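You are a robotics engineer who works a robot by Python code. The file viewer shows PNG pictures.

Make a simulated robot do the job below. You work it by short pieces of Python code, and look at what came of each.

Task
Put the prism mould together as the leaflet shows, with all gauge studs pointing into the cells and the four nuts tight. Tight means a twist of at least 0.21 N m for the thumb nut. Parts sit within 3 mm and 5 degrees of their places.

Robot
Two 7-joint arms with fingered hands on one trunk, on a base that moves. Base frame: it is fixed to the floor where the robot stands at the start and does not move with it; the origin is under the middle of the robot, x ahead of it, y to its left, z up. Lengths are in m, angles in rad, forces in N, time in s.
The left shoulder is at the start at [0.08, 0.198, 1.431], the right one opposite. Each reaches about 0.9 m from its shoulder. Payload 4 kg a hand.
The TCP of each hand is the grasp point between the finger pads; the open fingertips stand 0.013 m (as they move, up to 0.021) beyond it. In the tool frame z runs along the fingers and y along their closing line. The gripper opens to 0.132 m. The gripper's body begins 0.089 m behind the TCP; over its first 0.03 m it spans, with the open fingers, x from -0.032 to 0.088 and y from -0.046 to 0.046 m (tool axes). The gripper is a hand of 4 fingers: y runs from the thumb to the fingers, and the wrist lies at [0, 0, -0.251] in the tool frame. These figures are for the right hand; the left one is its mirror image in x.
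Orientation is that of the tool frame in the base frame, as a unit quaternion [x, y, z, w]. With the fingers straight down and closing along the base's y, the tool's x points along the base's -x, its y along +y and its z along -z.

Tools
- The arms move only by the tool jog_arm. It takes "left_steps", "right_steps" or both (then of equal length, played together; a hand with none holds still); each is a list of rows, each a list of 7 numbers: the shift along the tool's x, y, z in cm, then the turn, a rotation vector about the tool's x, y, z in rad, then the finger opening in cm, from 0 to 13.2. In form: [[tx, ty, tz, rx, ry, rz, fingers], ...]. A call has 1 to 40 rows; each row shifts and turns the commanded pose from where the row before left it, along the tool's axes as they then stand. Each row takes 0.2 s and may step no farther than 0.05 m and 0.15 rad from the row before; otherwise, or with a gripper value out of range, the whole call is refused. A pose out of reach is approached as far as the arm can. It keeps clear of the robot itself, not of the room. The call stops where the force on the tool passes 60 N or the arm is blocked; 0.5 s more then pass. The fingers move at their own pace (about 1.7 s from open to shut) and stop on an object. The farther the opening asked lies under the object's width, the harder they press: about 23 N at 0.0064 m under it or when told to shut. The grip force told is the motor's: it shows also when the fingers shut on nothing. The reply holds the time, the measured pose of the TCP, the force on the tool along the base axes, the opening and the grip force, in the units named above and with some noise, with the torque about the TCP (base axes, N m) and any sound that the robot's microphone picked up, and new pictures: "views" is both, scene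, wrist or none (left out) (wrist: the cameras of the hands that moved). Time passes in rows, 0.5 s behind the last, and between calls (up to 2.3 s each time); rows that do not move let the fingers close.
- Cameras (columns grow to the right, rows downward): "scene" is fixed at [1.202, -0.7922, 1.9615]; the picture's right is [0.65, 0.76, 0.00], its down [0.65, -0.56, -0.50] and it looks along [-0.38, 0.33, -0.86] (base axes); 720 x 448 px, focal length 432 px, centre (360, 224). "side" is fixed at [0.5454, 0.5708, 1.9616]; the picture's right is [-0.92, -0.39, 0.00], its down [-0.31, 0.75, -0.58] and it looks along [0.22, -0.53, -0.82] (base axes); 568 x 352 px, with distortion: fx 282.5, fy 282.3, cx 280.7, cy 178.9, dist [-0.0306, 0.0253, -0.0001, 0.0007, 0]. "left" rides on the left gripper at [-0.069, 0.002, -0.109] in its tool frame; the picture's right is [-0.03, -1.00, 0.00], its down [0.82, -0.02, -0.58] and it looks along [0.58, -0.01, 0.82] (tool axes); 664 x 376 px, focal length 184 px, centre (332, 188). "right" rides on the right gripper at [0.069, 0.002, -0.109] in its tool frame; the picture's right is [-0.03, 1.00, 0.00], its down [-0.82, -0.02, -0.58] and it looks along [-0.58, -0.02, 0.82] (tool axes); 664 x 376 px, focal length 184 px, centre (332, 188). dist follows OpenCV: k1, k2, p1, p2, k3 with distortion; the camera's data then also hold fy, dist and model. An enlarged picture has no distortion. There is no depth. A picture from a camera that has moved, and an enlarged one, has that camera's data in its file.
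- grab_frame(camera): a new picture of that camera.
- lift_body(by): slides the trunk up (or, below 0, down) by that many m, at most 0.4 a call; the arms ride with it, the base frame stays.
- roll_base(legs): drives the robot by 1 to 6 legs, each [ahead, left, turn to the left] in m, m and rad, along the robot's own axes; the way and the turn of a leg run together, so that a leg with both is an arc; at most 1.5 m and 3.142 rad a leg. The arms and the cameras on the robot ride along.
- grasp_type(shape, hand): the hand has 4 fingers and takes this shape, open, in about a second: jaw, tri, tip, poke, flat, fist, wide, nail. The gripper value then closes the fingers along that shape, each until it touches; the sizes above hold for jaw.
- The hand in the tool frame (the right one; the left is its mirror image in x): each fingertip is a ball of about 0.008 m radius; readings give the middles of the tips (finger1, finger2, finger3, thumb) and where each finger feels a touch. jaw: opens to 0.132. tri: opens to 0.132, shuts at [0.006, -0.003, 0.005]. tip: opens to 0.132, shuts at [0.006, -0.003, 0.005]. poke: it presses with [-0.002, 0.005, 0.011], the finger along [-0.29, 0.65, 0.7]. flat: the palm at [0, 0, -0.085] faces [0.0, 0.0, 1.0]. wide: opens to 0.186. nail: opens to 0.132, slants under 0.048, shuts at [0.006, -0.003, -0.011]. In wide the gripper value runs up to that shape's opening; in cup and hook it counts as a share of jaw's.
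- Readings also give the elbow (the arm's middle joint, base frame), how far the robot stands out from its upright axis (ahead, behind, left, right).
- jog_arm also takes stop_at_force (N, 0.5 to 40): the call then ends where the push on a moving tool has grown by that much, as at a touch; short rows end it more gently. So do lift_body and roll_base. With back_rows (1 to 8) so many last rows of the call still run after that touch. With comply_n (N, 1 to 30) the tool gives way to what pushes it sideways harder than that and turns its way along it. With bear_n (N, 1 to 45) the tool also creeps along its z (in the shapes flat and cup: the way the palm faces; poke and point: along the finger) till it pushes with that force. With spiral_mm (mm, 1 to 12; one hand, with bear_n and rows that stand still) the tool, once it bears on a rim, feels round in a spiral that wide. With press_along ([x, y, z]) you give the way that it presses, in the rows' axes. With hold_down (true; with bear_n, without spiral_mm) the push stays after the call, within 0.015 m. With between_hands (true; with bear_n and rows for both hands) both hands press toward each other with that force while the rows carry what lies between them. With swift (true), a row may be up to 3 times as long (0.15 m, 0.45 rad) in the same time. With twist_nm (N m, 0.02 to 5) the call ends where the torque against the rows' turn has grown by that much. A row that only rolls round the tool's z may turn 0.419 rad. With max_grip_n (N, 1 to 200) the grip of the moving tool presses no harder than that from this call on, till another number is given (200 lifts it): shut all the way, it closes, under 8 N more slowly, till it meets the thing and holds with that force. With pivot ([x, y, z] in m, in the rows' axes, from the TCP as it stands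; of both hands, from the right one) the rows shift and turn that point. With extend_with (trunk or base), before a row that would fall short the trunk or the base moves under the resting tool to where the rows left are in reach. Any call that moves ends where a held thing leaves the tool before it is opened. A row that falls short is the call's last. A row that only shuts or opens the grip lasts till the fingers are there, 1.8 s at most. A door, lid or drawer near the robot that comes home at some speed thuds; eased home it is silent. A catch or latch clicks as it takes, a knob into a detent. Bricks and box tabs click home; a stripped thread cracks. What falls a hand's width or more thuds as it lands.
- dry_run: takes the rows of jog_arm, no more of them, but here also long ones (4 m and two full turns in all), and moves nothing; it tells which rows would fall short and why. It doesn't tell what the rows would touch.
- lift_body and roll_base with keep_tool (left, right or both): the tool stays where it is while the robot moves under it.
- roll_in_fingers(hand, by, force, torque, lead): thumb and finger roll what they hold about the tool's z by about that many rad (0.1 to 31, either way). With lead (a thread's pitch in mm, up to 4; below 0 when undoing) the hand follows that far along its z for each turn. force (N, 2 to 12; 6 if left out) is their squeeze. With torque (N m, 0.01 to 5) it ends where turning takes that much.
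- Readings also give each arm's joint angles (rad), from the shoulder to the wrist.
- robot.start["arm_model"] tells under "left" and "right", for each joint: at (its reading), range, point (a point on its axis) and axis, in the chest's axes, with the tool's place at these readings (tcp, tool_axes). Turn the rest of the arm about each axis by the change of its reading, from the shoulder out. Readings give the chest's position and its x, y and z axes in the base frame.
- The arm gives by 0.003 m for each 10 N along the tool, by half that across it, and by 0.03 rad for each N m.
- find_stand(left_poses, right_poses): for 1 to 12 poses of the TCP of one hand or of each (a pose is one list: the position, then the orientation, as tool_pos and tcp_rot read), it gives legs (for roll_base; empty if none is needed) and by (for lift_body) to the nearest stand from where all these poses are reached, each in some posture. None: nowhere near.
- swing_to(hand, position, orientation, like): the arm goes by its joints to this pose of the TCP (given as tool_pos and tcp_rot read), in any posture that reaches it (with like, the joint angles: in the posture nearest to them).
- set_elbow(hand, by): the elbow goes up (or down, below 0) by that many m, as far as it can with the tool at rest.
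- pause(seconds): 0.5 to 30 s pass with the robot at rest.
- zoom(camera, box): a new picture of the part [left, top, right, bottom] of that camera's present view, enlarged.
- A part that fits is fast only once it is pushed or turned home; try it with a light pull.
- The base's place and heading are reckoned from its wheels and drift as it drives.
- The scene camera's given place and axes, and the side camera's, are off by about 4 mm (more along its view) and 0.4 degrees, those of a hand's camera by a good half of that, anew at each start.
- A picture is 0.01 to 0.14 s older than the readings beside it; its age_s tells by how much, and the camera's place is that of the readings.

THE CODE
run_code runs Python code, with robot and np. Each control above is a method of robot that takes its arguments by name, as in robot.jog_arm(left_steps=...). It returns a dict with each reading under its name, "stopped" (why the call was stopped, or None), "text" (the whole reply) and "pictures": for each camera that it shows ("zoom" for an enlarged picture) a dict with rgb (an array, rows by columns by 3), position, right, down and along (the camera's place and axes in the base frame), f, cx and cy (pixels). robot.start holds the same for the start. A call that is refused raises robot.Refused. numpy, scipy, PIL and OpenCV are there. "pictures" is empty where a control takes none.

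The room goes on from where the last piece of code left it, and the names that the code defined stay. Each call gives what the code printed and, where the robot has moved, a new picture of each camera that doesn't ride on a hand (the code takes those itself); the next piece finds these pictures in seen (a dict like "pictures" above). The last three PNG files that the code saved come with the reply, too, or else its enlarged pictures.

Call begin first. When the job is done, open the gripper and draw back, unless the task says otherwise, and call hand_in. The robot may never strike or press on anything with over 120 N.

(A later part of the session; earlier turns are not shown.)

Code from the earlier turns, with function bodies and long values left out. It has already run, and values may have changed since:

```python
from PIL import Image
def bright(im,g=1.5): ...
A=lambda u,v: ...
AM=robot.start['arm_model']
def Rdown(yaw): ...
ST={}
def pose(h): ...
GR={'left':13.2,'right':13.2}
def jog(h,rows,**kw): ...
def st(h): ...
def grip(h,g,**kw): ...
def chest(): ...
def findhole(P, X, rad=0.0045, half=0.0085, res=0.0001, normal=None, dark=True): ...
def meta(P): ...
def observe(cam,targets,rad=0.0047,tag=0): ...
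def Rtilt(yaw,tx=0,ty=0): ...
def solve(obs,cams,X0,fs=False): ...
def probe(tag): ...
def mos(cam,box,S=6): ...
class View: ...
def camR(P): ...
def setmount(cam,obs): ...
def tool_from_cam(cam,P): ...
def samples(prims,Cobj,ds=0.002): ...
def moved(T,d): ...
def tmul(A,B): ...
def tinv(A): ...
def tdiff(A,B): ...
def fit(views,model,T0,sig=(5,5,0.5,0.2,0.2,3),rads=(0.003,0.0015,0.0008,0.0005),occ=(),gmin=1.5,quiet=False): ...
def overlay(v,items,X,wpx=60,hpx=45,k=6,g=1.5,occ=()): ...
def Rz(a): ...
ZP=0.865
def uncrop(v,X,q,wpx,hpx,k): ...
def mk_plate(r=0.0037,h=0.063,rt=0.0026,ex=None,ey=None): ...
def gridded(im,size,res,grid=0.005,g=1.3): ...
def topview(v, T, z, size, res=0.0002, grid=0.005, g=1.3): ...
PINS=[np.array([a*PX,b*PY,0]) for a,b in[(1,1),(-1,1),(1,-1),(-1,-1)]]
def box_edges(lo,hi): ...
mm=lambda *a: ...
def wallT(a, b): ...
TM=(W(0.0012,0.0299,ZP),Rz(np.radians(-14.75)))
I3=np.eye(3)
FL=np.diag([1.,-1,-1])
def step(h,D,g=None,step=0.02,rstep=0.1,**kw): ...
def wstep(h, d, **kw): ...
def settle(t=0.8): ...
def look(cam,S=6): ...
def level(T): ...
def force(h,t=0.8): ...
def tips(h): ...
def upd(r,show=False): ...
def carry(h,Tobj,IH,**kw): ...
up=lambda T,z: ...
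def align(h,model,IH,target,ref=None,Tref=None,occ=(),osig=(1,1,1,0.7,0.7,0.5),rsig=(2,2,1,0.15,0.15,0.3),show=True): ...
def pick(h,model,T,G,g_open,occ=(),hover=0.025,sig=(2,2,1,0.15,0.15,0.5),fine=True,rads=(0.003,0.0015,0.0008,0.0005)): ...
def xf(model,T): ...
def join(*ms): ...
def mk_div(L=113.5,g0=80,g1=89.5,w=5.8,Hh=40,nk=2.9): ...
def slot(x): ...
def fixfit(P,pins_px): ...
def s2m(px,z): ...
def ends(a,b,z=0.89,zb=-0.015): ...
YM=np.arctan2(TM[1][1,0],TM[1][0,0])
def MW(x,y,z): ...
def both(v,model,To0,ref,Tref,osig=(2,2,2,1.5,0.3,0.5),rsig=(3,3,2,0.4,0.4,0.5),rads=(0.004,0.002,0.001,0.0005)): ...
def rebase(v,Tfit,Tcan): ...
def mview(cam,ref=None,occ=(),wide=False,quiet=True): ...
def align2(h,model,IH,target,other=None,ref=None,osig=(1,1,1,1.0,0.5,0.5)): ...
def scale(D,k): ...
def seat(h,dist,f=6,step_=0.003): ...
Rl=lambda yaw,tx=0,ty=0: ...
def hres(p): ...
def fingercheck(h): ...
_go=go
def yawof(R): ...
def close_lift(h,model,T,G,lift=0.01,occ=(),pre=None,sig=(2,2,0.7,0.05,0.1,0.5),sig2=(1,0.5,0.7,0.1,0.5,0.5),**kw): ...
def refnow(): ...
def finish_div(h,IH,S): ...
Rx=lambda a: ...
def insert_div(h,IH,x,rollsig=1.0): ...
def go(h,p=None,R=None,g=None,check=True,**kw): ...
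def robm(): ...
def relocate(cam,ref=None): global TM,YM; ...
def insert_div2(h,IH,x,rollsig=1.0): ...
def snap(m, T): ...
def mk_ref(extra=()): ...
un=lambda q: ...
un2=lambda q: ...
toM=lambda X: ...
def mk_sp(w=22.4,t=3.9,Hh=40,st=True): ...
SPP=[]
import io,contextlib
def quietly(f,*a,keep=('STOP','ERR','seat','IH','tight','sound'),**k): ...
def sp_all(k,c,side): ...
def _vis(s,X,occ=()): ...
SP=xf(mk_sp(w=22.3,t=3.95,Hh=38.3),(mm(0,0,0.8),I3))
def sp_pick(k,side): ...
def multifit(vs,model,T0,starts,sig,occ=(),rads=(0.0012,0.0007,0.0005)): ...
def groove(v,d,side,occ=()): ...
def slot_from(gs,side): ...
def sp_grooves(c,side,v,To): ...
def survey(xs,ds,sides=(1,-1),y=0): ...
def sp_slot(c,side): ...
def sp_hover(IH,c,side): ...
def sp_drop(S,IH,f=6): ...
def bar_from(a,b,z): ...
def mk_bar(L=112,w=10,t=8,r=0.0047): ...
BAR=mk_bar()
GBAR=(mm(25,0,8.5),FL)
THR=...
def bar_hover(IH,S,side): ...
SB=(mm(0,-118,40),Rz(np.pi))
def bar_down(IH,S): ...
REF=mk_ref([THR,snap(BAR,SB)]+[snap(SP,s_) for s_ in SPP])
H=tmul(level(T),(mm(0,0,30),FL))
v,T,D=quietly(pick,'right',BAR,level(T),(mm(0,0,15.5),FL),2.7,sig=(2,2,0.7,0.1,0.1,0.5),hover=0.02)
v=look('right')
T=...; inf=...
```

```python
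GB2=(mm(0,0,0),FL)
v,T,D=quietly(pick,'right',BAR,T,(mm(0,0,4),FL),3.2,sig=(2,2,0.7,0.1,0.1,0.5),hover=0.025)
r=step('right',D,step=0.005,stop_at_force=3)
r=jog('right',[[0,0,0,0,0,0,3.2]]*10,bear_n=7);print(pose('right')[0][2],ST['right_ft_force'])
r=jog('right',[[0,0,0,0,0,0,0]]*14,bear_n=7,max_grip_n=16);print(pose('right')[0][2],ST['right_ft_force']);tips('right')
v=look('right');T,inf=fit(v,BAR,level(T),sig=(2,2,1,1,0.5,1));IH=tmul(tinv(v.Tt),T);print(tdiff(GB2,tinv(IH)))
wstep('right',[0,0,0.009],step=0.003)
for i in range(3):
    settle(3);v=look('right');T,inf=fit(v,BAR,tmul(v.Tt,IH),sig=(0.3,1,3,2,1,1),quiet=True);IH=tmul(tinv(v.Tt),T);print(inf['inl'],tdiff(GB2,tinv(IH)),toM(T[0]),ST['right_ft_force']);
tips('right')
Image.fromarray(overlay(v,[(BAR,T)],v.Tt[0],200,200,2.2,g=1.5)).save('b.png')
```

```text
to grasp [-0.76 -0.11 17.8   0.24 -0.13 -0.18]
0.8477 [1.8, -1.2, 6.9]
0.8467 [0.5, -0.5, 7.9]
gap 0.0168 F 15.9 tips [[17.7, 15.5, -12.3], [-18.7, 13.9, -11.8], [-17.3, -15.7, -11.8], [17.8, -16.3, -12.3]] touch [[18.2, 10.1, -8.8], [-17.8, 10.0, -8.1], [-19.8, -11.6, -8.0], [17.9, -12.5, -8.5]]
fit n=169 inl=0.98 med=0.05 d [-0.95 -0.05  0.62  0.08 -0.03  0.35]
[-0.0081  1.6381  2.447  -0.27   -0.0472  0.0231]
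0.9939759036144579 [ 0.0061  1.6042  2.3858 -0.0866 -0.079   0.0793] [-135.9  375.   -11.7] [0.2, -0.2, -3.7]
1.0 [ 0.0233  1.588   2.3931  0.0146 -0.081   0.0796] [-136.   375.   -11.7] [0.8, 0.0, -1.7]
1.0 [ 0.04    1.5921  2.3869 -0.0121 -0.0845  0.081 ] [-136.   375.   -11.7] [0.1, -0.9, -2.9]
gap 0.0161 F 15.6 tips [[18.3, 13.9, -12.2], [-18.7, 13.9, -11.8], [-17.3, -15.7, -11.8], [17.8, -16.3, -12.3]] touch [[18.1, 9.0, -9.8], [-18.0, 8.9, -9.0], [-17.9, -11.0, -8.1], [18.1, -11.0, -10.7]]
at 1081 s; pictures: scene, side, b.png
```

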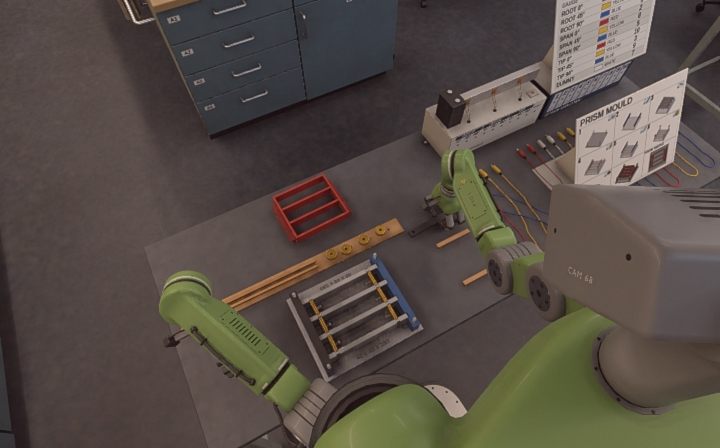

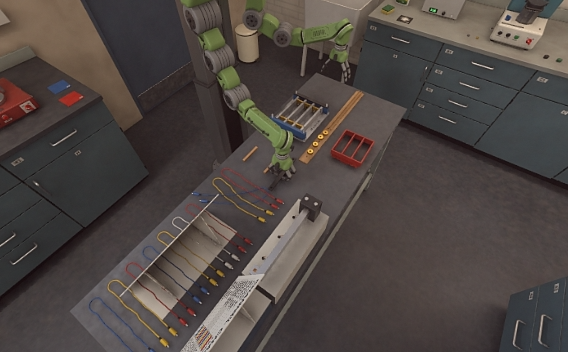

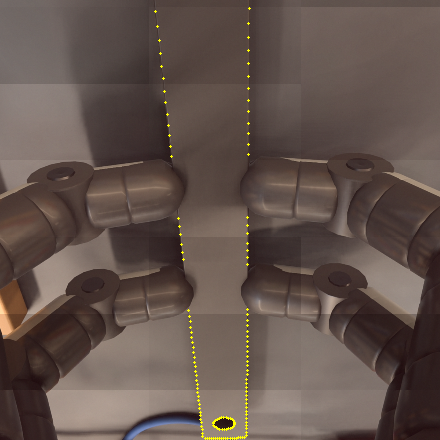

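```python
def held(h):
    assert ST[h+'_finger_gap']>0.01 and any(t is not None for t in ST.get(h+'_touch',[None])),'lost it'
wstep('right',[0,0,0.014],step=0.003);held('right')
carry('right',tmul(TM,(mm(-30,360,3),Rz(-np.pi/2))),IH,step=0.006,rstep=0.04);held('right')
carry('right',tmul(TM,(mm(2,358,3),Rz(0))),IH,step=0.006,rstep=0.05);held('right')
r=seat('right',0.009,2.5,0.001);wstep('right',[0,0,-0.001]);print(force('right'))
v=look('right');T,inf=fit(v,BAR,tmul(v.Tt,IH),sig=(1,1,1,1,1,1));print(toM(T[0]))
grip('right',2.2);grip('right',3.2);wstep('right',[0,0,0.06])
upd(robot.grasp_type(shape='jaw',hand='right'));GR['right']=13.2;grip('right',3.0)
T=level((np.r_[T[0][:2],0.862],T[1]))
v,T,D=quietly(pick,'right',BAR,T,GBAR,3.0,sig=(2,2,0.7,0.1,0.1,0.5),hover=0.03)
r=step('right',D,step=0.005,stop_at_force=3);assert not r['stopped']
v,T,IH=quietly(close_lift,'right',BAR,T,GBAR,pre=2.5,max_grip_n=16,sig2=(1,0.5,0.7,1.5,1,0.5),keep=('gap','F [','STOP'));print('IH',tdiff(GBAR,tinv(IH)).round(2))
Image.fromarray(overlay(v,[(BAR,T)],v.Tt[0]+v.Tt[1]@mm(20,0,0),160,270,1.6,g=1.5)).save('b.png')
```

```text
STOPPED: stopped in row 9 (right hand): the force on the tool changed by as much as was asked; the commanded pose now lies on the row's line, as far along as the tool got
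seat dz -4.7 [-0.5 -0.3 -2.6] [ 0.6  0.4 -3.3]
(array([-0.8,  0.1, -2.2]), array([-0.01, -0.01,  0.03]))
fit n=167 inl=0.95 med=0.06 d [ 0.71  0.07  0.23  0.11 -0.06  0.1 ]
[  3.3 359.4  -2.5]
to grasp [ 0.08  0.57 19.93 -0.08 -0.03 -0.26]
gap 0.0138 F 15.7 tips [[18.3, 14.9, 4.8], [-17.7, 14.9, 4.8], [-18.9, -15.0, 4.7], [18.0, -15.4, 4.8]] touch [[17.8, 11.0, 4.1], [-18.1, 9.6, 5.0], [-17.6, -9.8, 4.8], [18.0, -10.3, 5.4]]
F [0.2, -0.2, -2.9] [-0.01, -0.09, 0.01]
fit n=239 inl=0.97 med=0.04 d [ 0.12  0.03 -0.54 -0.11 -0.38 -0.16]
IH [ 0.27  0.24  0.16  0.12 -0.19 -0.11]
at 1115 s; pictures: scene, side, b.png
```

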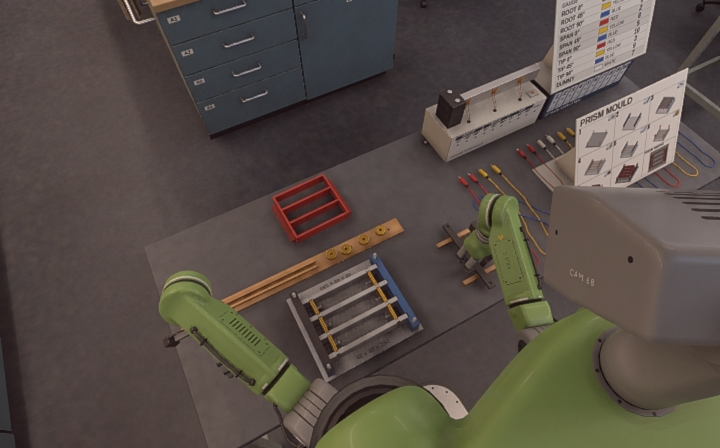

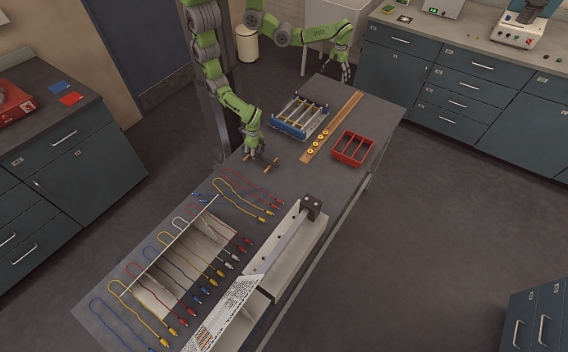

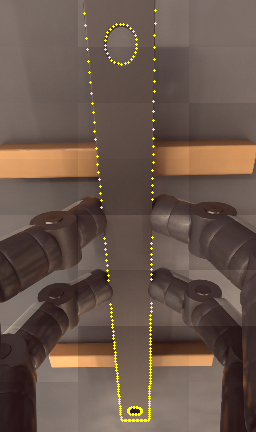

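```python
wstep('right',[0,0,0.095],step=0.015)
SB2=(mm(0,118,40),I3)
carry('right',tmul(TM,(mm(0,60,95),I3)),IH,step=0.02)
v,T=relocate('right',REF)
IH=quietly(bar_hover,IH,SB2,1,keep=('ERR','STOP','fit n'))
ok,IH=quietly(bar_down,IH,SB2);assert ok
grip('right',2.2);grip('right',2.8);wstep('right',[0,0,0.06])
settle();v=mview('right',REF,[(tmul(TM,SB2),BAR['boxes'])]);T,inf=fit(v,BAR,tmul(TM,SB2),sig=(1,1,2,0.5,0.5,0.5))
REF=mk_ref([THR,snap(BAR,SB),snap(BAR,SB2)]+[snap(SP,s_) for s_ in SPP])
```

```text
relocate 2073 0.62 [ 0.92  1.91  0.68 -0.07  0.19 -0.25] [0.03 0.05 0.08 0.06 0.04 0.02]
obj n237 0.95 [-0.05  0.11 -0.38  0.02 -0.7  -0.12]  ERR [ -0.36 -23.81   3.39   0.12  -0.69   0.01]
fit n=305 inl=0.55 med=0.15 d [ 0.   -0.53 -0.57  0.   -0.02 -0.1 ]
  obj n237 0.98 [-0.    0.01 -0.05 -0.01 -0.03  0.01]  ERR [ 0.29  0.68 -1.02 -0.19 -0.2   0.06]
seat dz -10.8 [ 0.   0.4 -2.9] [-0.2  0.1 -2.6]
  obj n239 0.95 [-0.01  0.09 -0.1  -0.2  -0.28  0.1 ]  ERR [ 0.39  0.7  15.48 -0.12 -0.18  0.04]
seat dz -15.9 [ 0.2 -0.2 -1.5] [-0.3 -0.1 -0.8]
  obj n239 0.89 [ 0.17 -0.03  0.17 -0.06  0.61  0.1 ]  ERR [-0.04  0.21 -0.14 -0.16  0.4   0.23]
gap 0.0139 F 15.8 tips [[18.3, 14.9, 4.8], [-17.7, 14.9, 4.8], [-18.9, -15.0, 4.7], [18.0, -15.4, 4.8]] touch [[18.2, 9.3, 4.4], [-18.4, 10.1, 5.2], [-18.2, -10.4, 5.6], [17.5, -10.0, 4.4]]
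  right ref n2196 0.69 [ 0.2 -0.6  0.9 -0.1  0.1 -0. ] sd [0.03 0.05 0.01]
fit n=336 inl=0.93 med=0.06 d [ 0.09  0.06 -0.13 -0.17  0.05  0.22]
at 1140 s; pictures: scene, side, b.png
```

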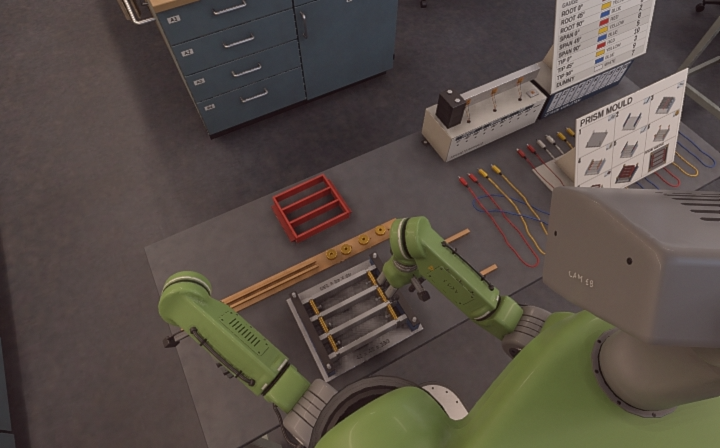

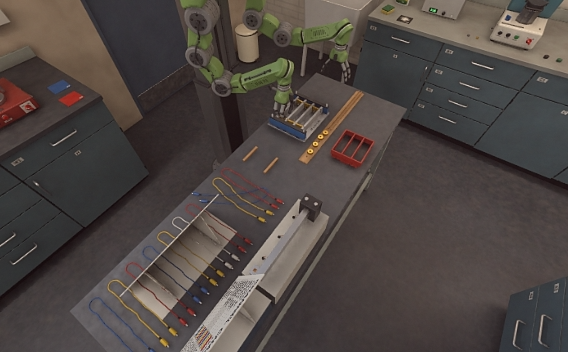

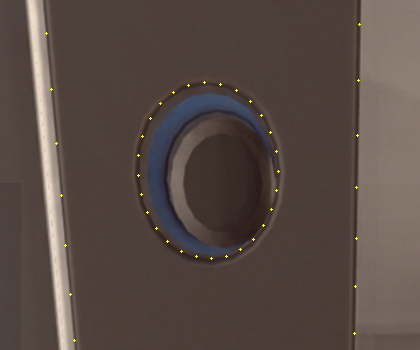

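```python
NUT=[s2m(A(*p),0.878) for p in[(977,572),(1065,542),(1171,484),(1271,428)]];print((np.array(NUT)*1000).round(1))
go('right',MW(-60,110,120),Rdown(YM+np.pi),g=13.2)
go('right',MW(-175,120,100),Rdown(YM+np.pi));v=look('right');va=v
im1=topview(v,TM,0.013,((-0.215,-0.145),(0.0,0.21)),0.00025,0.01,1.2)
im2=bright(v.crop(MW(-180,100,5),260,80,4.5)[0],1.2)
Image.fromarray(np.rot90(im1)).save('a.png');Image.fromarray(im2).save('b.png')
go('right',MW(-150,300,40),Rdown(YM-np.pi/2));v=look('right')
Image.fromarray(bright(v.crop(MW(-178,130,0),110,70,8)[0],1.3)).save('c.png')
```

```text
[[-179.6   25.    13. ]
 [-173.9   68.2   13. ]
 [-177.3  126.6   13. ]
 [-181.2  183.5   13. ]]
at 1148 s; pictures: scene, side, a.png, b.png, c.png
```

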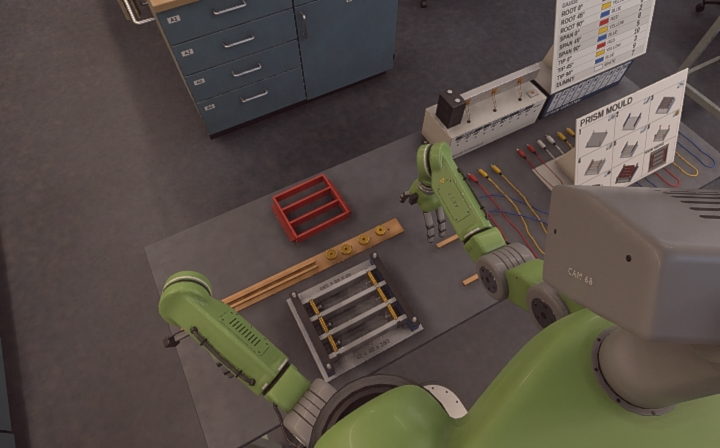

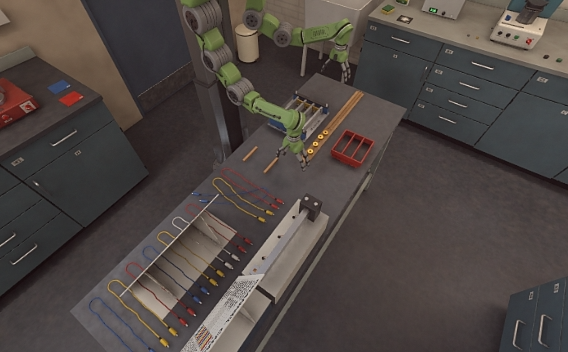

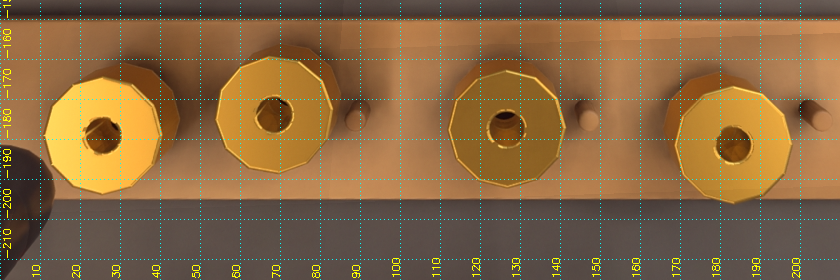

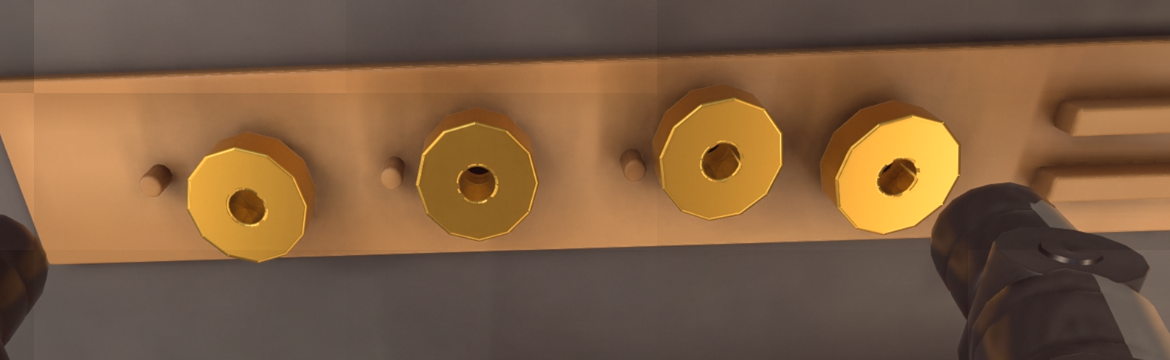

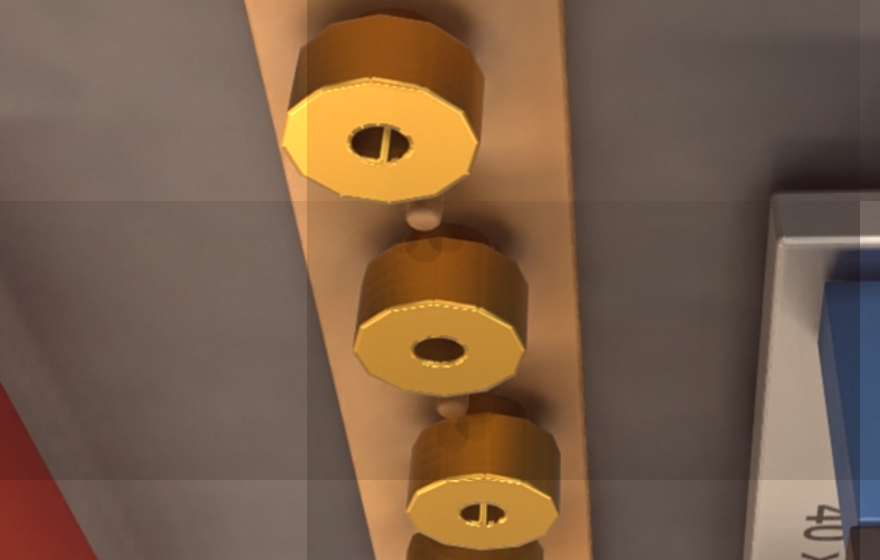

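```python
NUTM=dict(prims=[('cir',mm(0,0,0),0.0144)]*2+[('cir',mm(0,0,0),0.0046),('cir',mm(0,0,-14),0.0144),('cyl',mm(0,0,-13),mm(0,0,-1),0.0144)],boxes=[(mm(-13.5,-5,-14),mm(13.5,5,0)),(mm(-5,-13.5,-14),mm(5,13.5,0)),(mm(-10.2,-10.2,-14),mm(10.2,10.2,0))])
NSIG=(3,3,1.5,0.1,0.1,0.01)
for k in(3,2):
    T,inf=fit(v,NUTM,tmul(TM,(NUT[k],I3)),sig=NSIG);print(toM(T[0]))
GN=(mm(0,0,-2),Rz(-np.pi/2)@FL)
go('right',MW(-170,260,80),None)
T=tmul(TM,(NUT[3],I3))
go('right',tmul(T,GN)[0]+[0,0,0.07],tmul(T,GN)[1],g=3.4,max_grip_n=200)
v,T,D=pick('right',NUTM,T,GN,3.4,sig=NSIG);print(toM(T[0]));st('right')
Image.fromarray(overlay(v,[(NUTM,T)],T[0],100,100,5,g=1.2)).save('a.png')
```

```text
fit n=111 inl=0.74 med=0.13 d [-0.16  1.26 -1.49  0.   -0.01 -0.  ]
[-181.4  184.8   11.5]
fit n=112 inl=0.55 med=0.27 d [ 0.05  2.58 -0.58 -0.01 -0.   -0.  ]
[-177.3  129.2   12.4]
fit n=110 inl=0.94 med=0.14 d [-0.05 -0.5  -1.21 -0.   -0.   -0.  ]
fit n=111 inl=0.88 med=0.13 d [-0.07  1.56 -0.47 -0.   -0.   -0.  ]
to grasp [-1.07  0.48 18.49  0.05 -0.23  0.15]
[-181.3  184.6   11.3]
right p [ 0.7921 -0.3109  0.8913] uv [-0.1707  0.2249] yaw 75.05 z [-0.0007 -0.0056 -1.    ] F [0.4, 0.0, -0.8] T [0.02, -0.01, -0.01] gap 0.0349 0.1 q [-0.124, 0.503, 0.014, 1.129, 2.478, 2.014, 2.621]
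at 1159 s; pictures: scene, side, a.png
```

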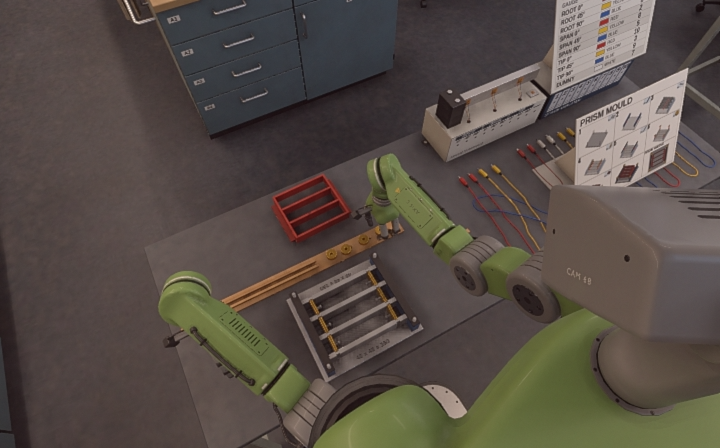

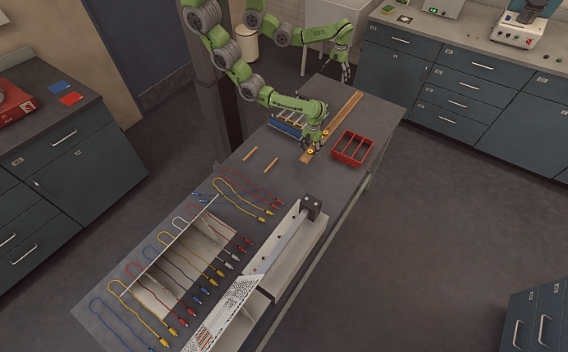

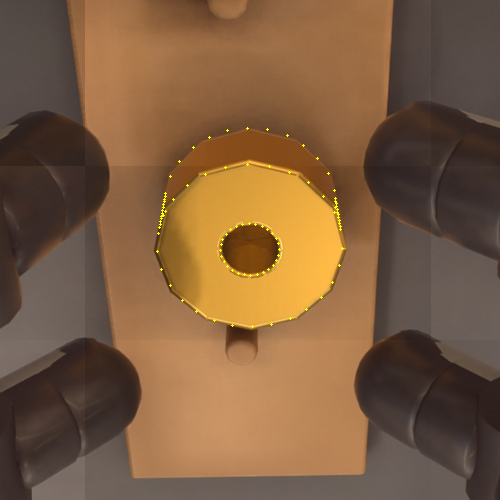

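```python
r=step('right',D,step=0.005,stop_at_force=3);assert not r['stopped']
grip('right',2.0);tips('right');grip('right',0,max_grip_n=10);settle(1.0);tips('right')
v=look('right');T,inf=fit(v,NUTM,T,sig=(3,3,1,1,1,0.01));IH=tmul(tinv(v.Tt),T);print('nut in tool',IH[0]*1000,IH[1][:,2])
im0=overlay(v,[(NUTM,T)],T[0],100,100,5,g=1.2)
wstep('right',[0,0,0.012],step=0.004)
v=look('right');T,inf=fit(v,NUTM,tmul(v.Tt,IH),sig=(1,1,1,1,1,0.01));IH=tmul(tinv(v.Tt),T);print('nut in tool',IH[0]*1000,IH[1][:,2]);tips('right')
Image.fromarray(np.hstack([im0,overlay(v,[(NUTM,T)],T[0],100,100,5,g=1.2)])).save('a.png')
```

```text
gap 0.0192 F 0.1 tips [[17.3, 16.3, 4.5], [-18.3, 15.7, 5.0], [-17.9, -16.0, 4.3], [19.0, -18.0, 5.1]] touch []
gap 0.0002 F 8.0 tips [[17.6, 2.7, 3.6], [-17.9, 2.1, 3.7], [-17.8, -4.4, 5.3], [21.3, -0.6, 3.8]] touch [[13.9, 1.6, 4.3], [-14.5, 0.1, 3.4], [-14.5, -1.9, 5.2], [15.4, -1.0, 2.1]]
fit n=17 inl=0.94 med=0.10 d [ 1.29 -1.8  -0.19 -0.07  0.03 -0.  ]
nut in tool [ 0.0126 -1.7187 -1.0553] [ 0.0048 -0.0004 -1.    ]
fit n=28 inl=0.89 med=0.08 d [ 0.55 -0.44 -0.37 -0.08 -0.02  0.  ]
nut in tool [ 0.4478 -2.2645 -0.6827] [ 0.0034 -0.     -1.    ]
gap 0.0002 F 10.3 tips [[18.3, 5.4, 4.6], [-17.9, 2.1, 3.7], [-17.8, -4.4, 5.3], [20.7, -3.5, 5.1]] touch [[16.2, 1.7, 5.4], [-13.8, -0.5, 4.1], [-13.7, -2.3, 5.1], None]
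at 1166 s; pictures: scene, side, a.png
```

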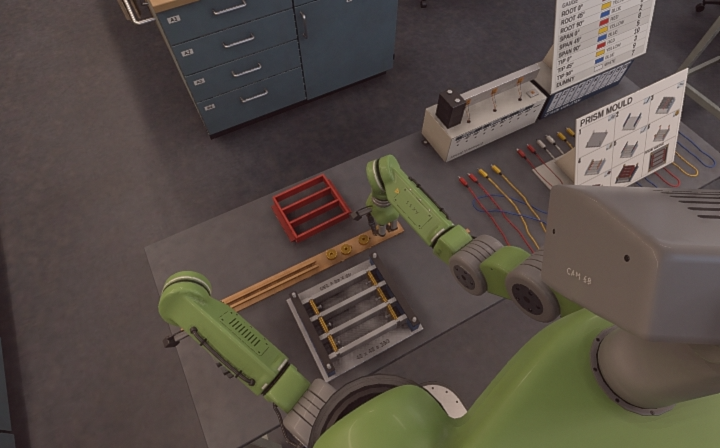

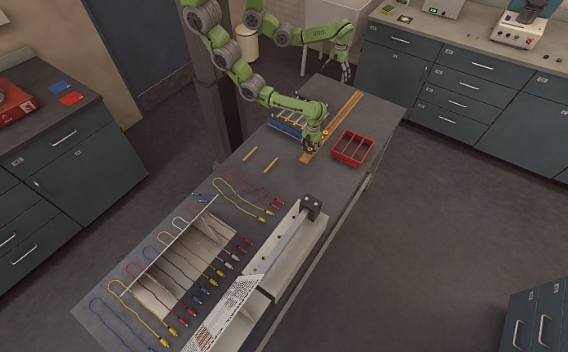

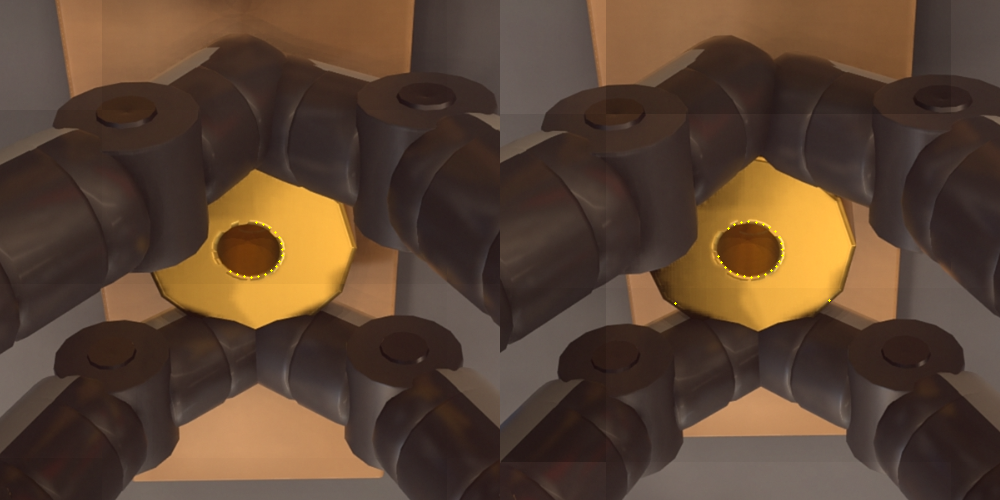

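```python
wstep('right',[0,0,-0.0115],step=0.003,stop_at_force=3);print(force('right'))
grip('right',2.6);settle()
v=look('right');T,inf=fit(v,NUTM,level(T),sig=NSIG);print(toM(T[0]));D=tmul(tinv(v.Tt),tmul((T[0],TM[1]),GN));step('right',D)
t0=ST['t'];grip('right',0,max_grip_n=3);print(ST['t']-t0);tips('right')
for i in range(3): settle(1.0);tips('right')
v=look('right');T,inf=fit(v,NUTM,T,sig=(3,3,1,1,1,0.01));IH=tmul(tinv(v.Tt),T);print('nut in tool',IH[0]*1000,IH[1][:,2])
Image.fromarray(overlay(v,[(NUTM,T)],T[0],100,100,4,g=1.2)).save('a.png')
```

```text
(array([ 0.3,  0. , -0.4]), array([ 0.03, -0.02,  0.  ]))
fit n=111 inl=0.41 med=0.13 d [ 0.72  0.79  0.04  0.   -0.    0.  ]
[-177.9  184.9   22.3]
1.7999999999999545
gap 0.0 F 2.8 tips [[18.0, 6.3, 5.6], [-17.8, 5.5, 5.4], [-17.9, -7.1, 5.8], [18.2, -6.1, 5.5]] touch []
gap 0.0 F 2.9 tips [[18.0, 6.3, 5.6], [-18.3, 4.2, 4.4], [-18.5, -6.9, 4.9], [18.2, -6.1, 5.5]] touch []
gap 0.0 F 3.2 tips [[18.0, 6.3, 5.6], [-18.3, 4.2, 4.4], [-18.5, -6.9, 4.9], [18.2, -6.1, 5.5]] touch []
gap 0.0 F 2.7 tips [[18.0, 6.3, 5.6], [-18.3, 4.2, 4.4], [-18.5, -6.9, 4.9], [18.2, -6.1, 5.5]] touch []
fit n=32 inl=0.69 med=0.14 d [-0.33  1.11  0.03 -0.02  0.05 -0.  ]
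nut in tool [-1.802  -0.3812 -1.0158] [ 0.0003  0.0066 -1.    ]
at 1177 s; pictures: scene, side, a.png
```

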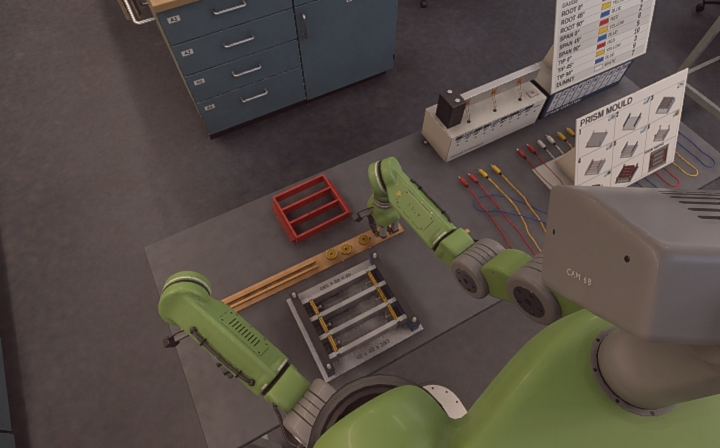

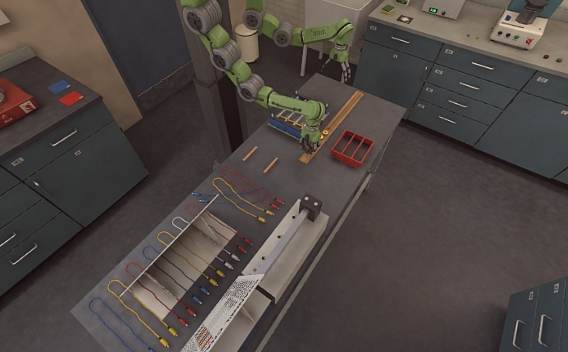

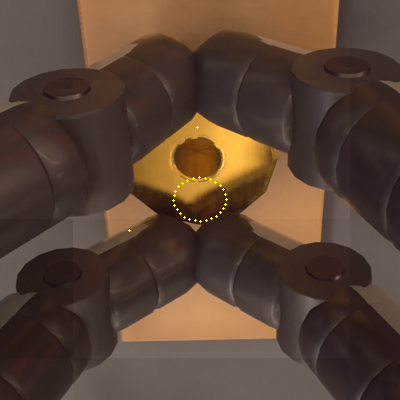

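```python
grip('right',3.2,max_grip_n=200)
v=look('right');T,inf,out=multifit(v,NUTM,tmul(TM,(mm(-181.3,184.6,11.5),I3)),[(a,b,0,0,0,0) for a in(-2,0,2) for b in(-2,0,2)],(3,3,0.7,0.1,0.1,0.01),rads=(0.002,0.001,0.0005));print(inf['inl'],toM(T[0]))
D=tmul(tinv(v.Tt),tmul((T[0],TM[1]),GN));step('right',D,step=0.004,stop_at_force=3)
t0=ST['t'];grip('right',2.0);grip('right',0,max_grip_n=3);print(ST['t']-t0);tips('right')
for i in range(2): settle(1.0);tips('right')
v=look('right');T,inf=fit(v,NUTM,T,sig=(3,3,1,1,1,0.01));IH=tmul(tinv(v.Tt),T);print('nut in tool',IH[0]*1000,IH[1][:,2])
Image.fromarray(overlay(v,[(NUTM,T)],T[0],100,100,4,g=1.2)).save('a.png')
```

```text
0.9009009009009009 [-177.8  184.3   11.2]
2.3999999999998636
gap 0.0 F 2.8 tips [[17.5, 9.2, 6.1], [-18.7, 7.8, 7.6], [-17.5, -8.3, 5.8], [18.7, -7.2, 6.0]] touch [[13.5, 5.8, 5.8], [-12.9, 6.3, 7.4], [-13.5, -4.8, 6.1], [12.6, -4.8, 6.3]]
gap 0.0 F 3.2 tips [[18.4, 7.8, 4.5], [-18.1, 6.9, 6.1], [-17.3, -6.7, 5.8], [18.7, -5.9, 4.7]] touch [[13.6, 5.7, 5.0], [-14.3, 3.9, 6.5], [-13.6, -4.0, 6.4], [12.9, -4.2, 4.6]]
gap 0.0 F 2.8 tips [[18.4, 7.8, 4.5], [-18.1, 6.9, 6.1], [-17.3, -6.7, 5.8], [18.7, -5.9, 4.7]] touch [[13.1, 6.3, 4.8], [-14.4, 4.2, 6.2], [-13.9, -4.6, 6.2], [13.8, -4.2, 5.4]]
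fit n=30 inl=0.93 med=0.07 d [-0.52 -0.07 -0.07 -0.02  0.02  0.  ]
nut in tool [-0.4238 -0.0032 -1.0898] [ 0.0039 -0.004  -1.    ]
at 1185 s; pictures: scene, side, a.png
```

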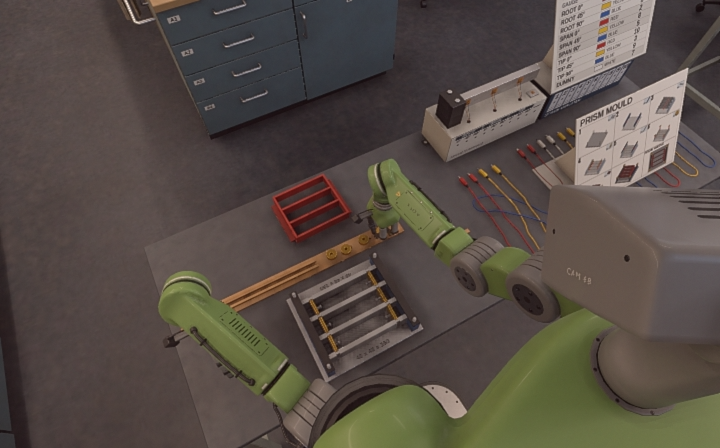

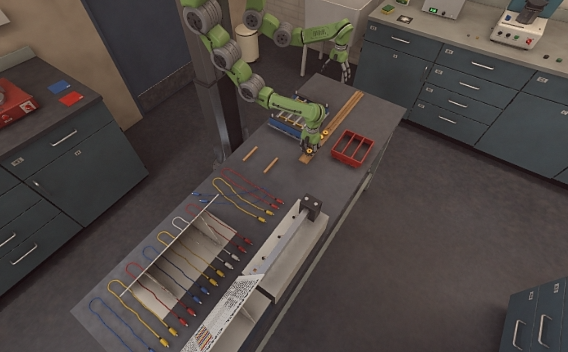

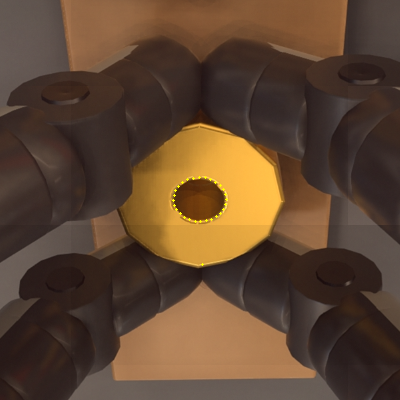

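```python
def nut_inhand(h,v,IH):
    T,inf=fit(v,NUTM,tmul(v.Tt,IH),sig=(1,1,0.3,0.3,0.3,0.01),rads=(0.002,0.001,0.0005),quiet=True);IH=tmul(tinv(v.Tt),T);return T,IH,inf
def yaw_for(h,p,q7):
    c,C=chest();sh=c+C@np.array(AM[h]['point'][1]);az=lambda x:np.arctan2(*(x-sh)[1::-1]);p0,R0=pose(h);sg=1 if h=='left' else -1
    da=(az(p)-az(p0)+np.pi)%(2*np.pi)-np.pi
    return yawof(R0),sg*(q7-ST[h+'_joint angles'][6])+da
def go_q7(h,p,q7,**kw):
    y0,d=yaw_for(h,p,q7);p0=pose(h)[0];n=max(1,int(np.ceil(abs(d)/2)))
    for i in range(1,n+1): r=_go(h,p0+(p-p0)*i/n,Rdown(y0+d*i/n),**kw);assert not r['stopped']
    assert np.linalg.norm(pose(h)[0]-p)<0.009
def pin_in_view(v,k,occ):
    p=PINS[k];m=dict(prims=[('cyl',mm(0,0,50),mm(0,0,60),0.0039)]*3+[('cir',mm(0,0,63),0.0026),('cir',mm(0,0,48),0.0047)])
    T,inf=fit(v,m,tmul(TM,(p,I3)),sig=(1,1,0.1,0.01,0.01,0.01),occ=occ,rads=(0.0015,0.0008,0.0005),quiet=True);print('pin',toM(T[0]),inf['n'],round(inf['inl'],2),inf['sd'][:2].round(2));return T,m
def nut_hover(h,IH,k):
    P_=tmul(TM,(PINS[k],I3))[0]
    go_q7(h,P_+[0,0,0.105],-2.55 if h=='right' else 2.55,step=0.02,rstep=0.14)
    p,R=pose(h);sx=1 if h=='right' else -1
    go(h,P_+[0,0,0.092]-R[:,0]*0.035*sx,Rdown(yawof(R)),step=0.01)
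    settle();v=mview(h,REF);T,IH,inf=nut_inhand(h,v,IH);print('nut in tool',(IH[0]*1000).round(2),inf['n'],round(inf['inl'],2))
    Tp,m=pin_in_view(v,k,[(T,NUTM['boxes'])]);im=overlay(v,[(m,Tp),(NUTM,T)],Tp[0]+[0,0,0.06],70,110,4,g=1.2)
    tgt=(Tp[0]+P_)/2*[1,1,0]+[0,0,ZP+0.063+0.022+0.003]
    for i in range(5):
        e=tgt-T[0];Rn=Rdown(yawof(v.Tt[1]))
        if i and np.linalg.norm(e[:2])<0.0005: break
        step(h,(v.Tt[1].T@e*(1 if i==0 else 0.65),v.Tt[1].T@Rn if i==0 else I3),step=0.008)
        settle();v=quietly(mview,h,REF,keep=());T,IH,inf=nut_inhand(h,v,IH);print('ERR',(TM[1].T@(T[0]-tgt)*1000).round(2),'tilt',np.degrees(v.Tt[1][:2,2]).round(2))
    Image.fromarray(im).save('a.png');return IH
def quietly(f,*a,keep=('STOP','ERR','seat','IH','tight','sound'),**k):
    b=io.StringIO();ok=False
    try:
        with contextlib.redirect_stdout(b): r=f(*a,**k);ok=True;return r
    finally:
        L=b.getvalue().split('\n');s_='\n'.join(l for i,l in enumerate(L) if any(w in l for w in tuple(keep)+('STOP','sound')) or (not ok and i>=len(L)-3)).strip()
        if s_: print(s_)
wstep('right',[0,0,0.012],step=0.004);v=look('right');T,IH,inf=nut_inhand('right',v,IH);print(IH[0]*1000,inf['inl']);tips('right')
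wstep('right',[0,0,0.085],step=0.012)
IH=nut_hover('right',IH,1);st('right')
```

```text
[-0.4011 -0.0195 -1.0836] 0.8666666666666667
gap 0.0 F 2.7 tips [[18.4, 7.8, 4.5], [-18.1, 6.9, 6.1], [-17.3, -6.7, 5.8], [18.7, -5.9, 4.7]] touch [[12.2, 6.0, 5.1], [-14.1, 3.8, 5.3], [-14.4, -4.7, 6.0], [13.0, -4.0, 5.2]]
  right ref n1978 0.66 [-0.4 -1.5 -0.7  0.   0.2  0. ] sd [0.05 0.06 0.02]
nut in tool [-0.22  0.07 -1.07] 30 0.77
pin [-99.5 118.3   0. ] 80 0.64 [0.18 0.12]
ERR [-0.96 -0.6  -1.33] tilt [-0.1  -0.06]
ERR [0.   0.3  1.02] tilt [-0.11  0.12]
right p [ 0.853  -0.3971  0.9514] uv [-0.0929  0.1536] yaw 7.45 z [-0.0082  0.0035 -1.    ] F [-1.1, -0.4, -0.1] T [0.0, 0.03, -0.01] gap 0.0 2.8 q [-0.307, -0.098, 0.923, 0.948, 2.361, 2.203, -2.407]
at 1204 s; pictures: scene, side, a.png
```

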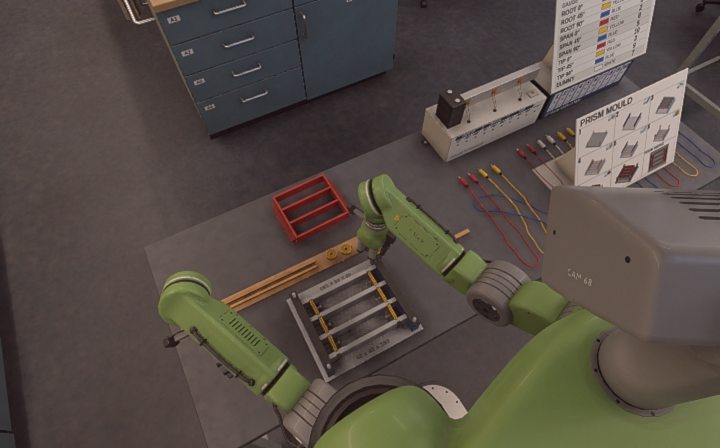

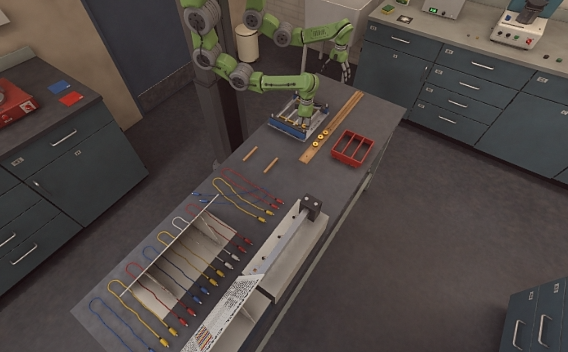

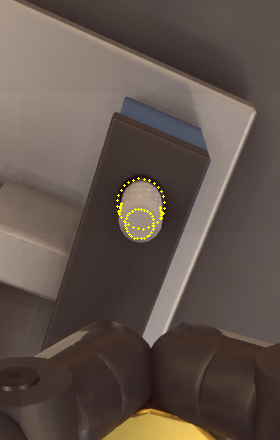

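```python
def nut_state(h,IH,k,show=None):
    settle();v=quietly(mview,h,REF,keep=());T,IH,inf=nut_inhand(h,v,IH);e=toM(T[0])-PINS[k]*1000
    print('nut: dxy',e[:2].round(2),'bottom above bar %.1f'%(e[2]-22-48),'in tool',(IH[0]*1000).round(1),'F',ST[h+'_ft_force'],'T',ST[h+'_wrist_torque'],'q7',ST[h+'_joint angles'][6])
    return v,T,IH,e
r=seat('right',0.020,2.5,0.001)
v,T,IH,e=nut_state('right',IH,1)
go('left',MW(-110,-60,100),Rdown(YM-np.pi/2),g=13.2);vl=look('left')
Image.fromarray(np.hstack([overlay(v,[(NUTM,T)],T[0],80,80,5,g=1.2),bright(vl.crop(MW(-100,118,65),50,40,10)[0],1.5)])).save('a.png')
```

```text
STOPPED: stopped in row 18 (right hand): the force on the tool changed by as much as was asked; the commanded pose now lies on the row's line, as far along as the tool got
seat dz -13.2 [-0.8  0.2 -0.1] [-0.1 -0.6 -0.8]
nut: dxy [0.5 0.4] bottom above bar 4.7 in tool [-0.1  0.1 -1.1] F [-0.8, 0.2, -0.7] T [0.0, 0.01, 0.03] q7 -2.377
at 1214 s; pictures: scene, side, a.png
```

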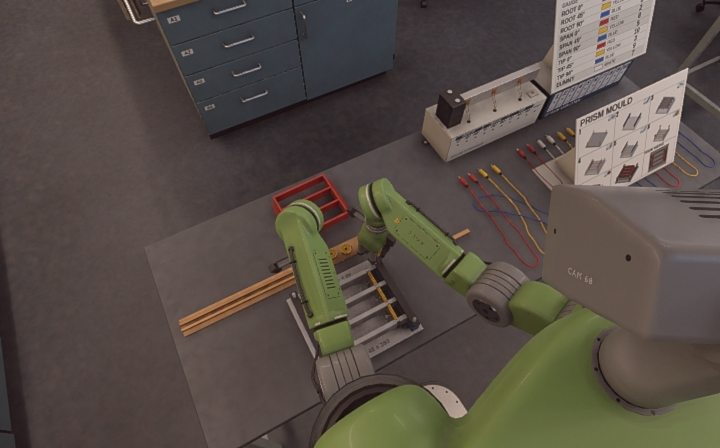

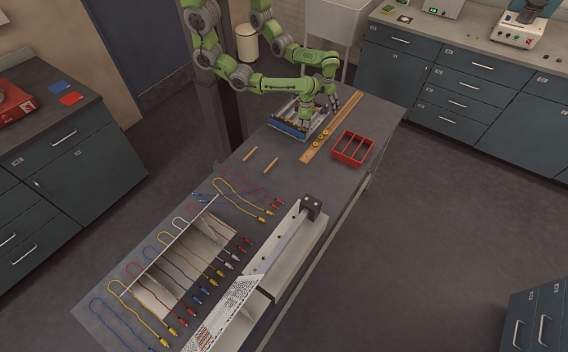

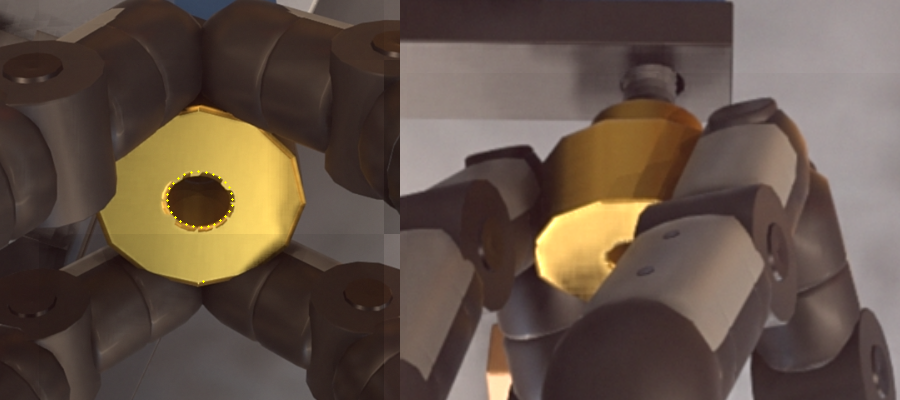

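```python
go('left',MW(-110,-100,100),Rdown(YM-np.pi/2))
def turn(h,ang,per=0.26,**kw):
    n=int(np.ceil(abs(ang)/per));r=jog(h,[[0,0,0,0,0,float(ang/n),GR[h]]]*n,**kw);return r
r=jog('right',[[0,0,0,0,0,0,0]]*5,bear_n=3);v,T,IH,e=nut_state('right',IH,1)
r=turn('right',5.1,bear_n=3,twist_nm=0.15);print(ST['right_ft_force'],ST['right_wrist_torque'])
v2,T2,IH,e=nut_state('right',IH,1);tips('right')
vl=look('left')
Image.fromarray(np.hstack([overlay(v2,[(NUTM,T2)],T2[0],80,80,5,g=1.2),bright(vl.crop(MW(-100,118,65),50,40,10)[0],1.5)])).save('a.png')
```

```text
nut: dxy [0.9 0.5] bottom above bar 1.7 in tool [-0.3  0.1 -1.1] F [-0.6, 0.1, 2.3] T [0.02, -0.04, -0.02] q7 -2.37
[-1.2, -0.4, 2.6] [0.04, -0.01, 0.04]
nut: dxy [-0.4 -0.3] bottom above bar 1.3 in tool [-0.8  0.2 -1.1] F [-1.3, 0.0, 2.5] T [0.04, 0.02, 0.01] q7 2.581
gap 0.0 F 2.8 tips [[18.3, 6.9, 4.4], [-19.3, 7.3, 5.5], [-18.0, -5.6, 6.0], [18.4, -4.7, 4.8]] touch [[13.7, 4.7, 5.3], [-13.9, 4.4, 5.1], [-12.8, -3.0, 6.1], [13.6, -3.1, 4.7]]
at 1223 s; pictures: scene, side, a.png
```

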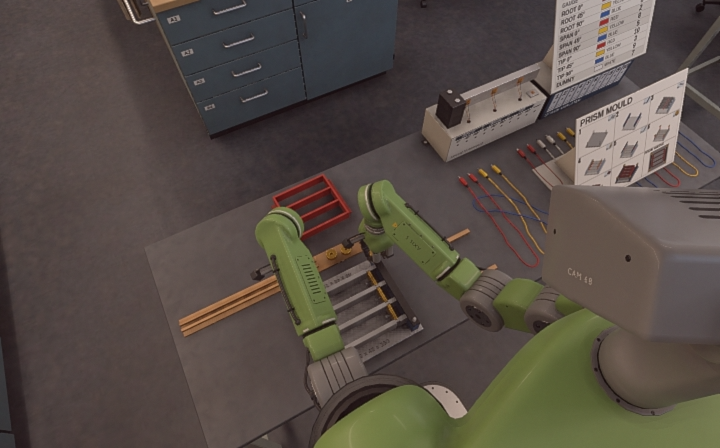

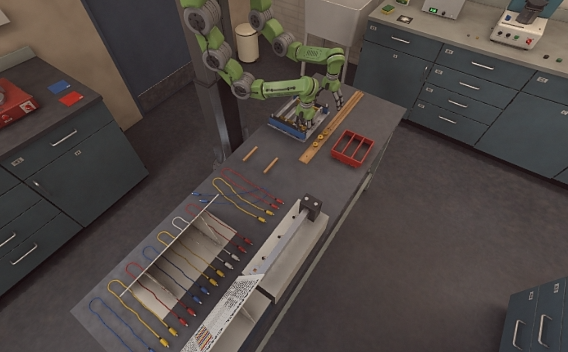

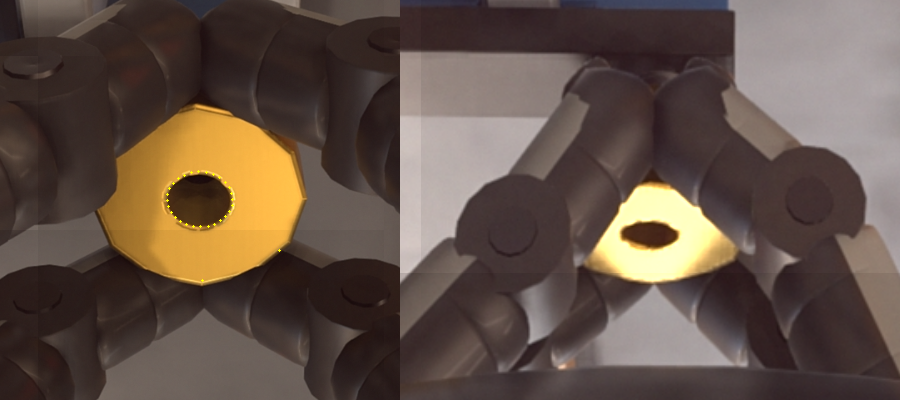

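```python
def nut_free(h,k,z0):
    settle();v=quietly(mview,h,REF,keep=())
    T,inf,out=multifit(v,NUTM,tmul(TM,(PINS[k]+[0,0,z0],I3)),[(0,0,dz,0,0,0) for dz in(-1.5,0,1.5)],(0.4,0.4,2,0.3,0.3,0.01),rads=(0.0015,0.0008,0.0005))
    e=toM(T[0])-PINS[k]*1000;print('free nut dxy',e[:2].round(1),'top %.1f'%e[2],round(inf['inl'],2));return v,T
def rewind(h,k,z0,q=-2.65):
    grip(h,3.3,max_grip_n=200);sg=1 if h=='right' else -1
    turn(h,(q-sg*ST[h+'_joint angles'][6]),per=0.4)
    for i in range(2):
        v,T=nut_free(h,k,z0);c=tmul(TM,(PINS[k],I3))[0];tgt=np.r_[(T[0][:2]+c[:2])/2,T[0][2]-0.0015];e=tgt-v.Tt[0]
        if i and np.linalg.norm(e)<0.0008: break
        step(h,(v.Tt[1].T@e*(1 if i==0 else 0.6),v.Tt[1].T@Rdown(yawof(v.Tt[1])) if i==0 else I3))
    return v,T
def regrip(h,f=3): grip(h,2.0);grip(h,0,max_grip_n=f);settle(0.6)
def tz(h,t=1.5): return force(h,t)[1][2]
v,T=rewind('right',1,0.0713);regrip('right');print('tz0',tz('right'));q0=ST['right_joint angles'][6]
r=turn('right',5.2,per=0.15,bear_n=3,twist_nm=0.10);print('turned',ST['right_joint angles'][6]-q0,'tz',tz('right'))
v2,T2,IH,e=nut_state('right',IH,1)
Image.fromarray(np.hstack([overlay(v,[(NUTM,T)],T[0],80,80,4,g=1.2),overlay(v2,[(NUTM,T2)],T2[0],80,80,4,g=1.2)])).save('a.png')
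```

```text
free nut dxy [ 0.1 -0.1] top 71.3 0.79
free nut dxy [ 0.2 -0.1] top 71.1 0.81
tz0 0.03
turned 5.063000000000001 tz 0.0
nut: dxy [-0.3  0.5] bottom above bar -0.5 in tool [-1.3  0.2 -1.2] F [-0.4, -0.8, 2.0] T [-0.03, -0.02, 0.02] q7 2.552
at 1244 s; pictures: scene, side, a.png
```

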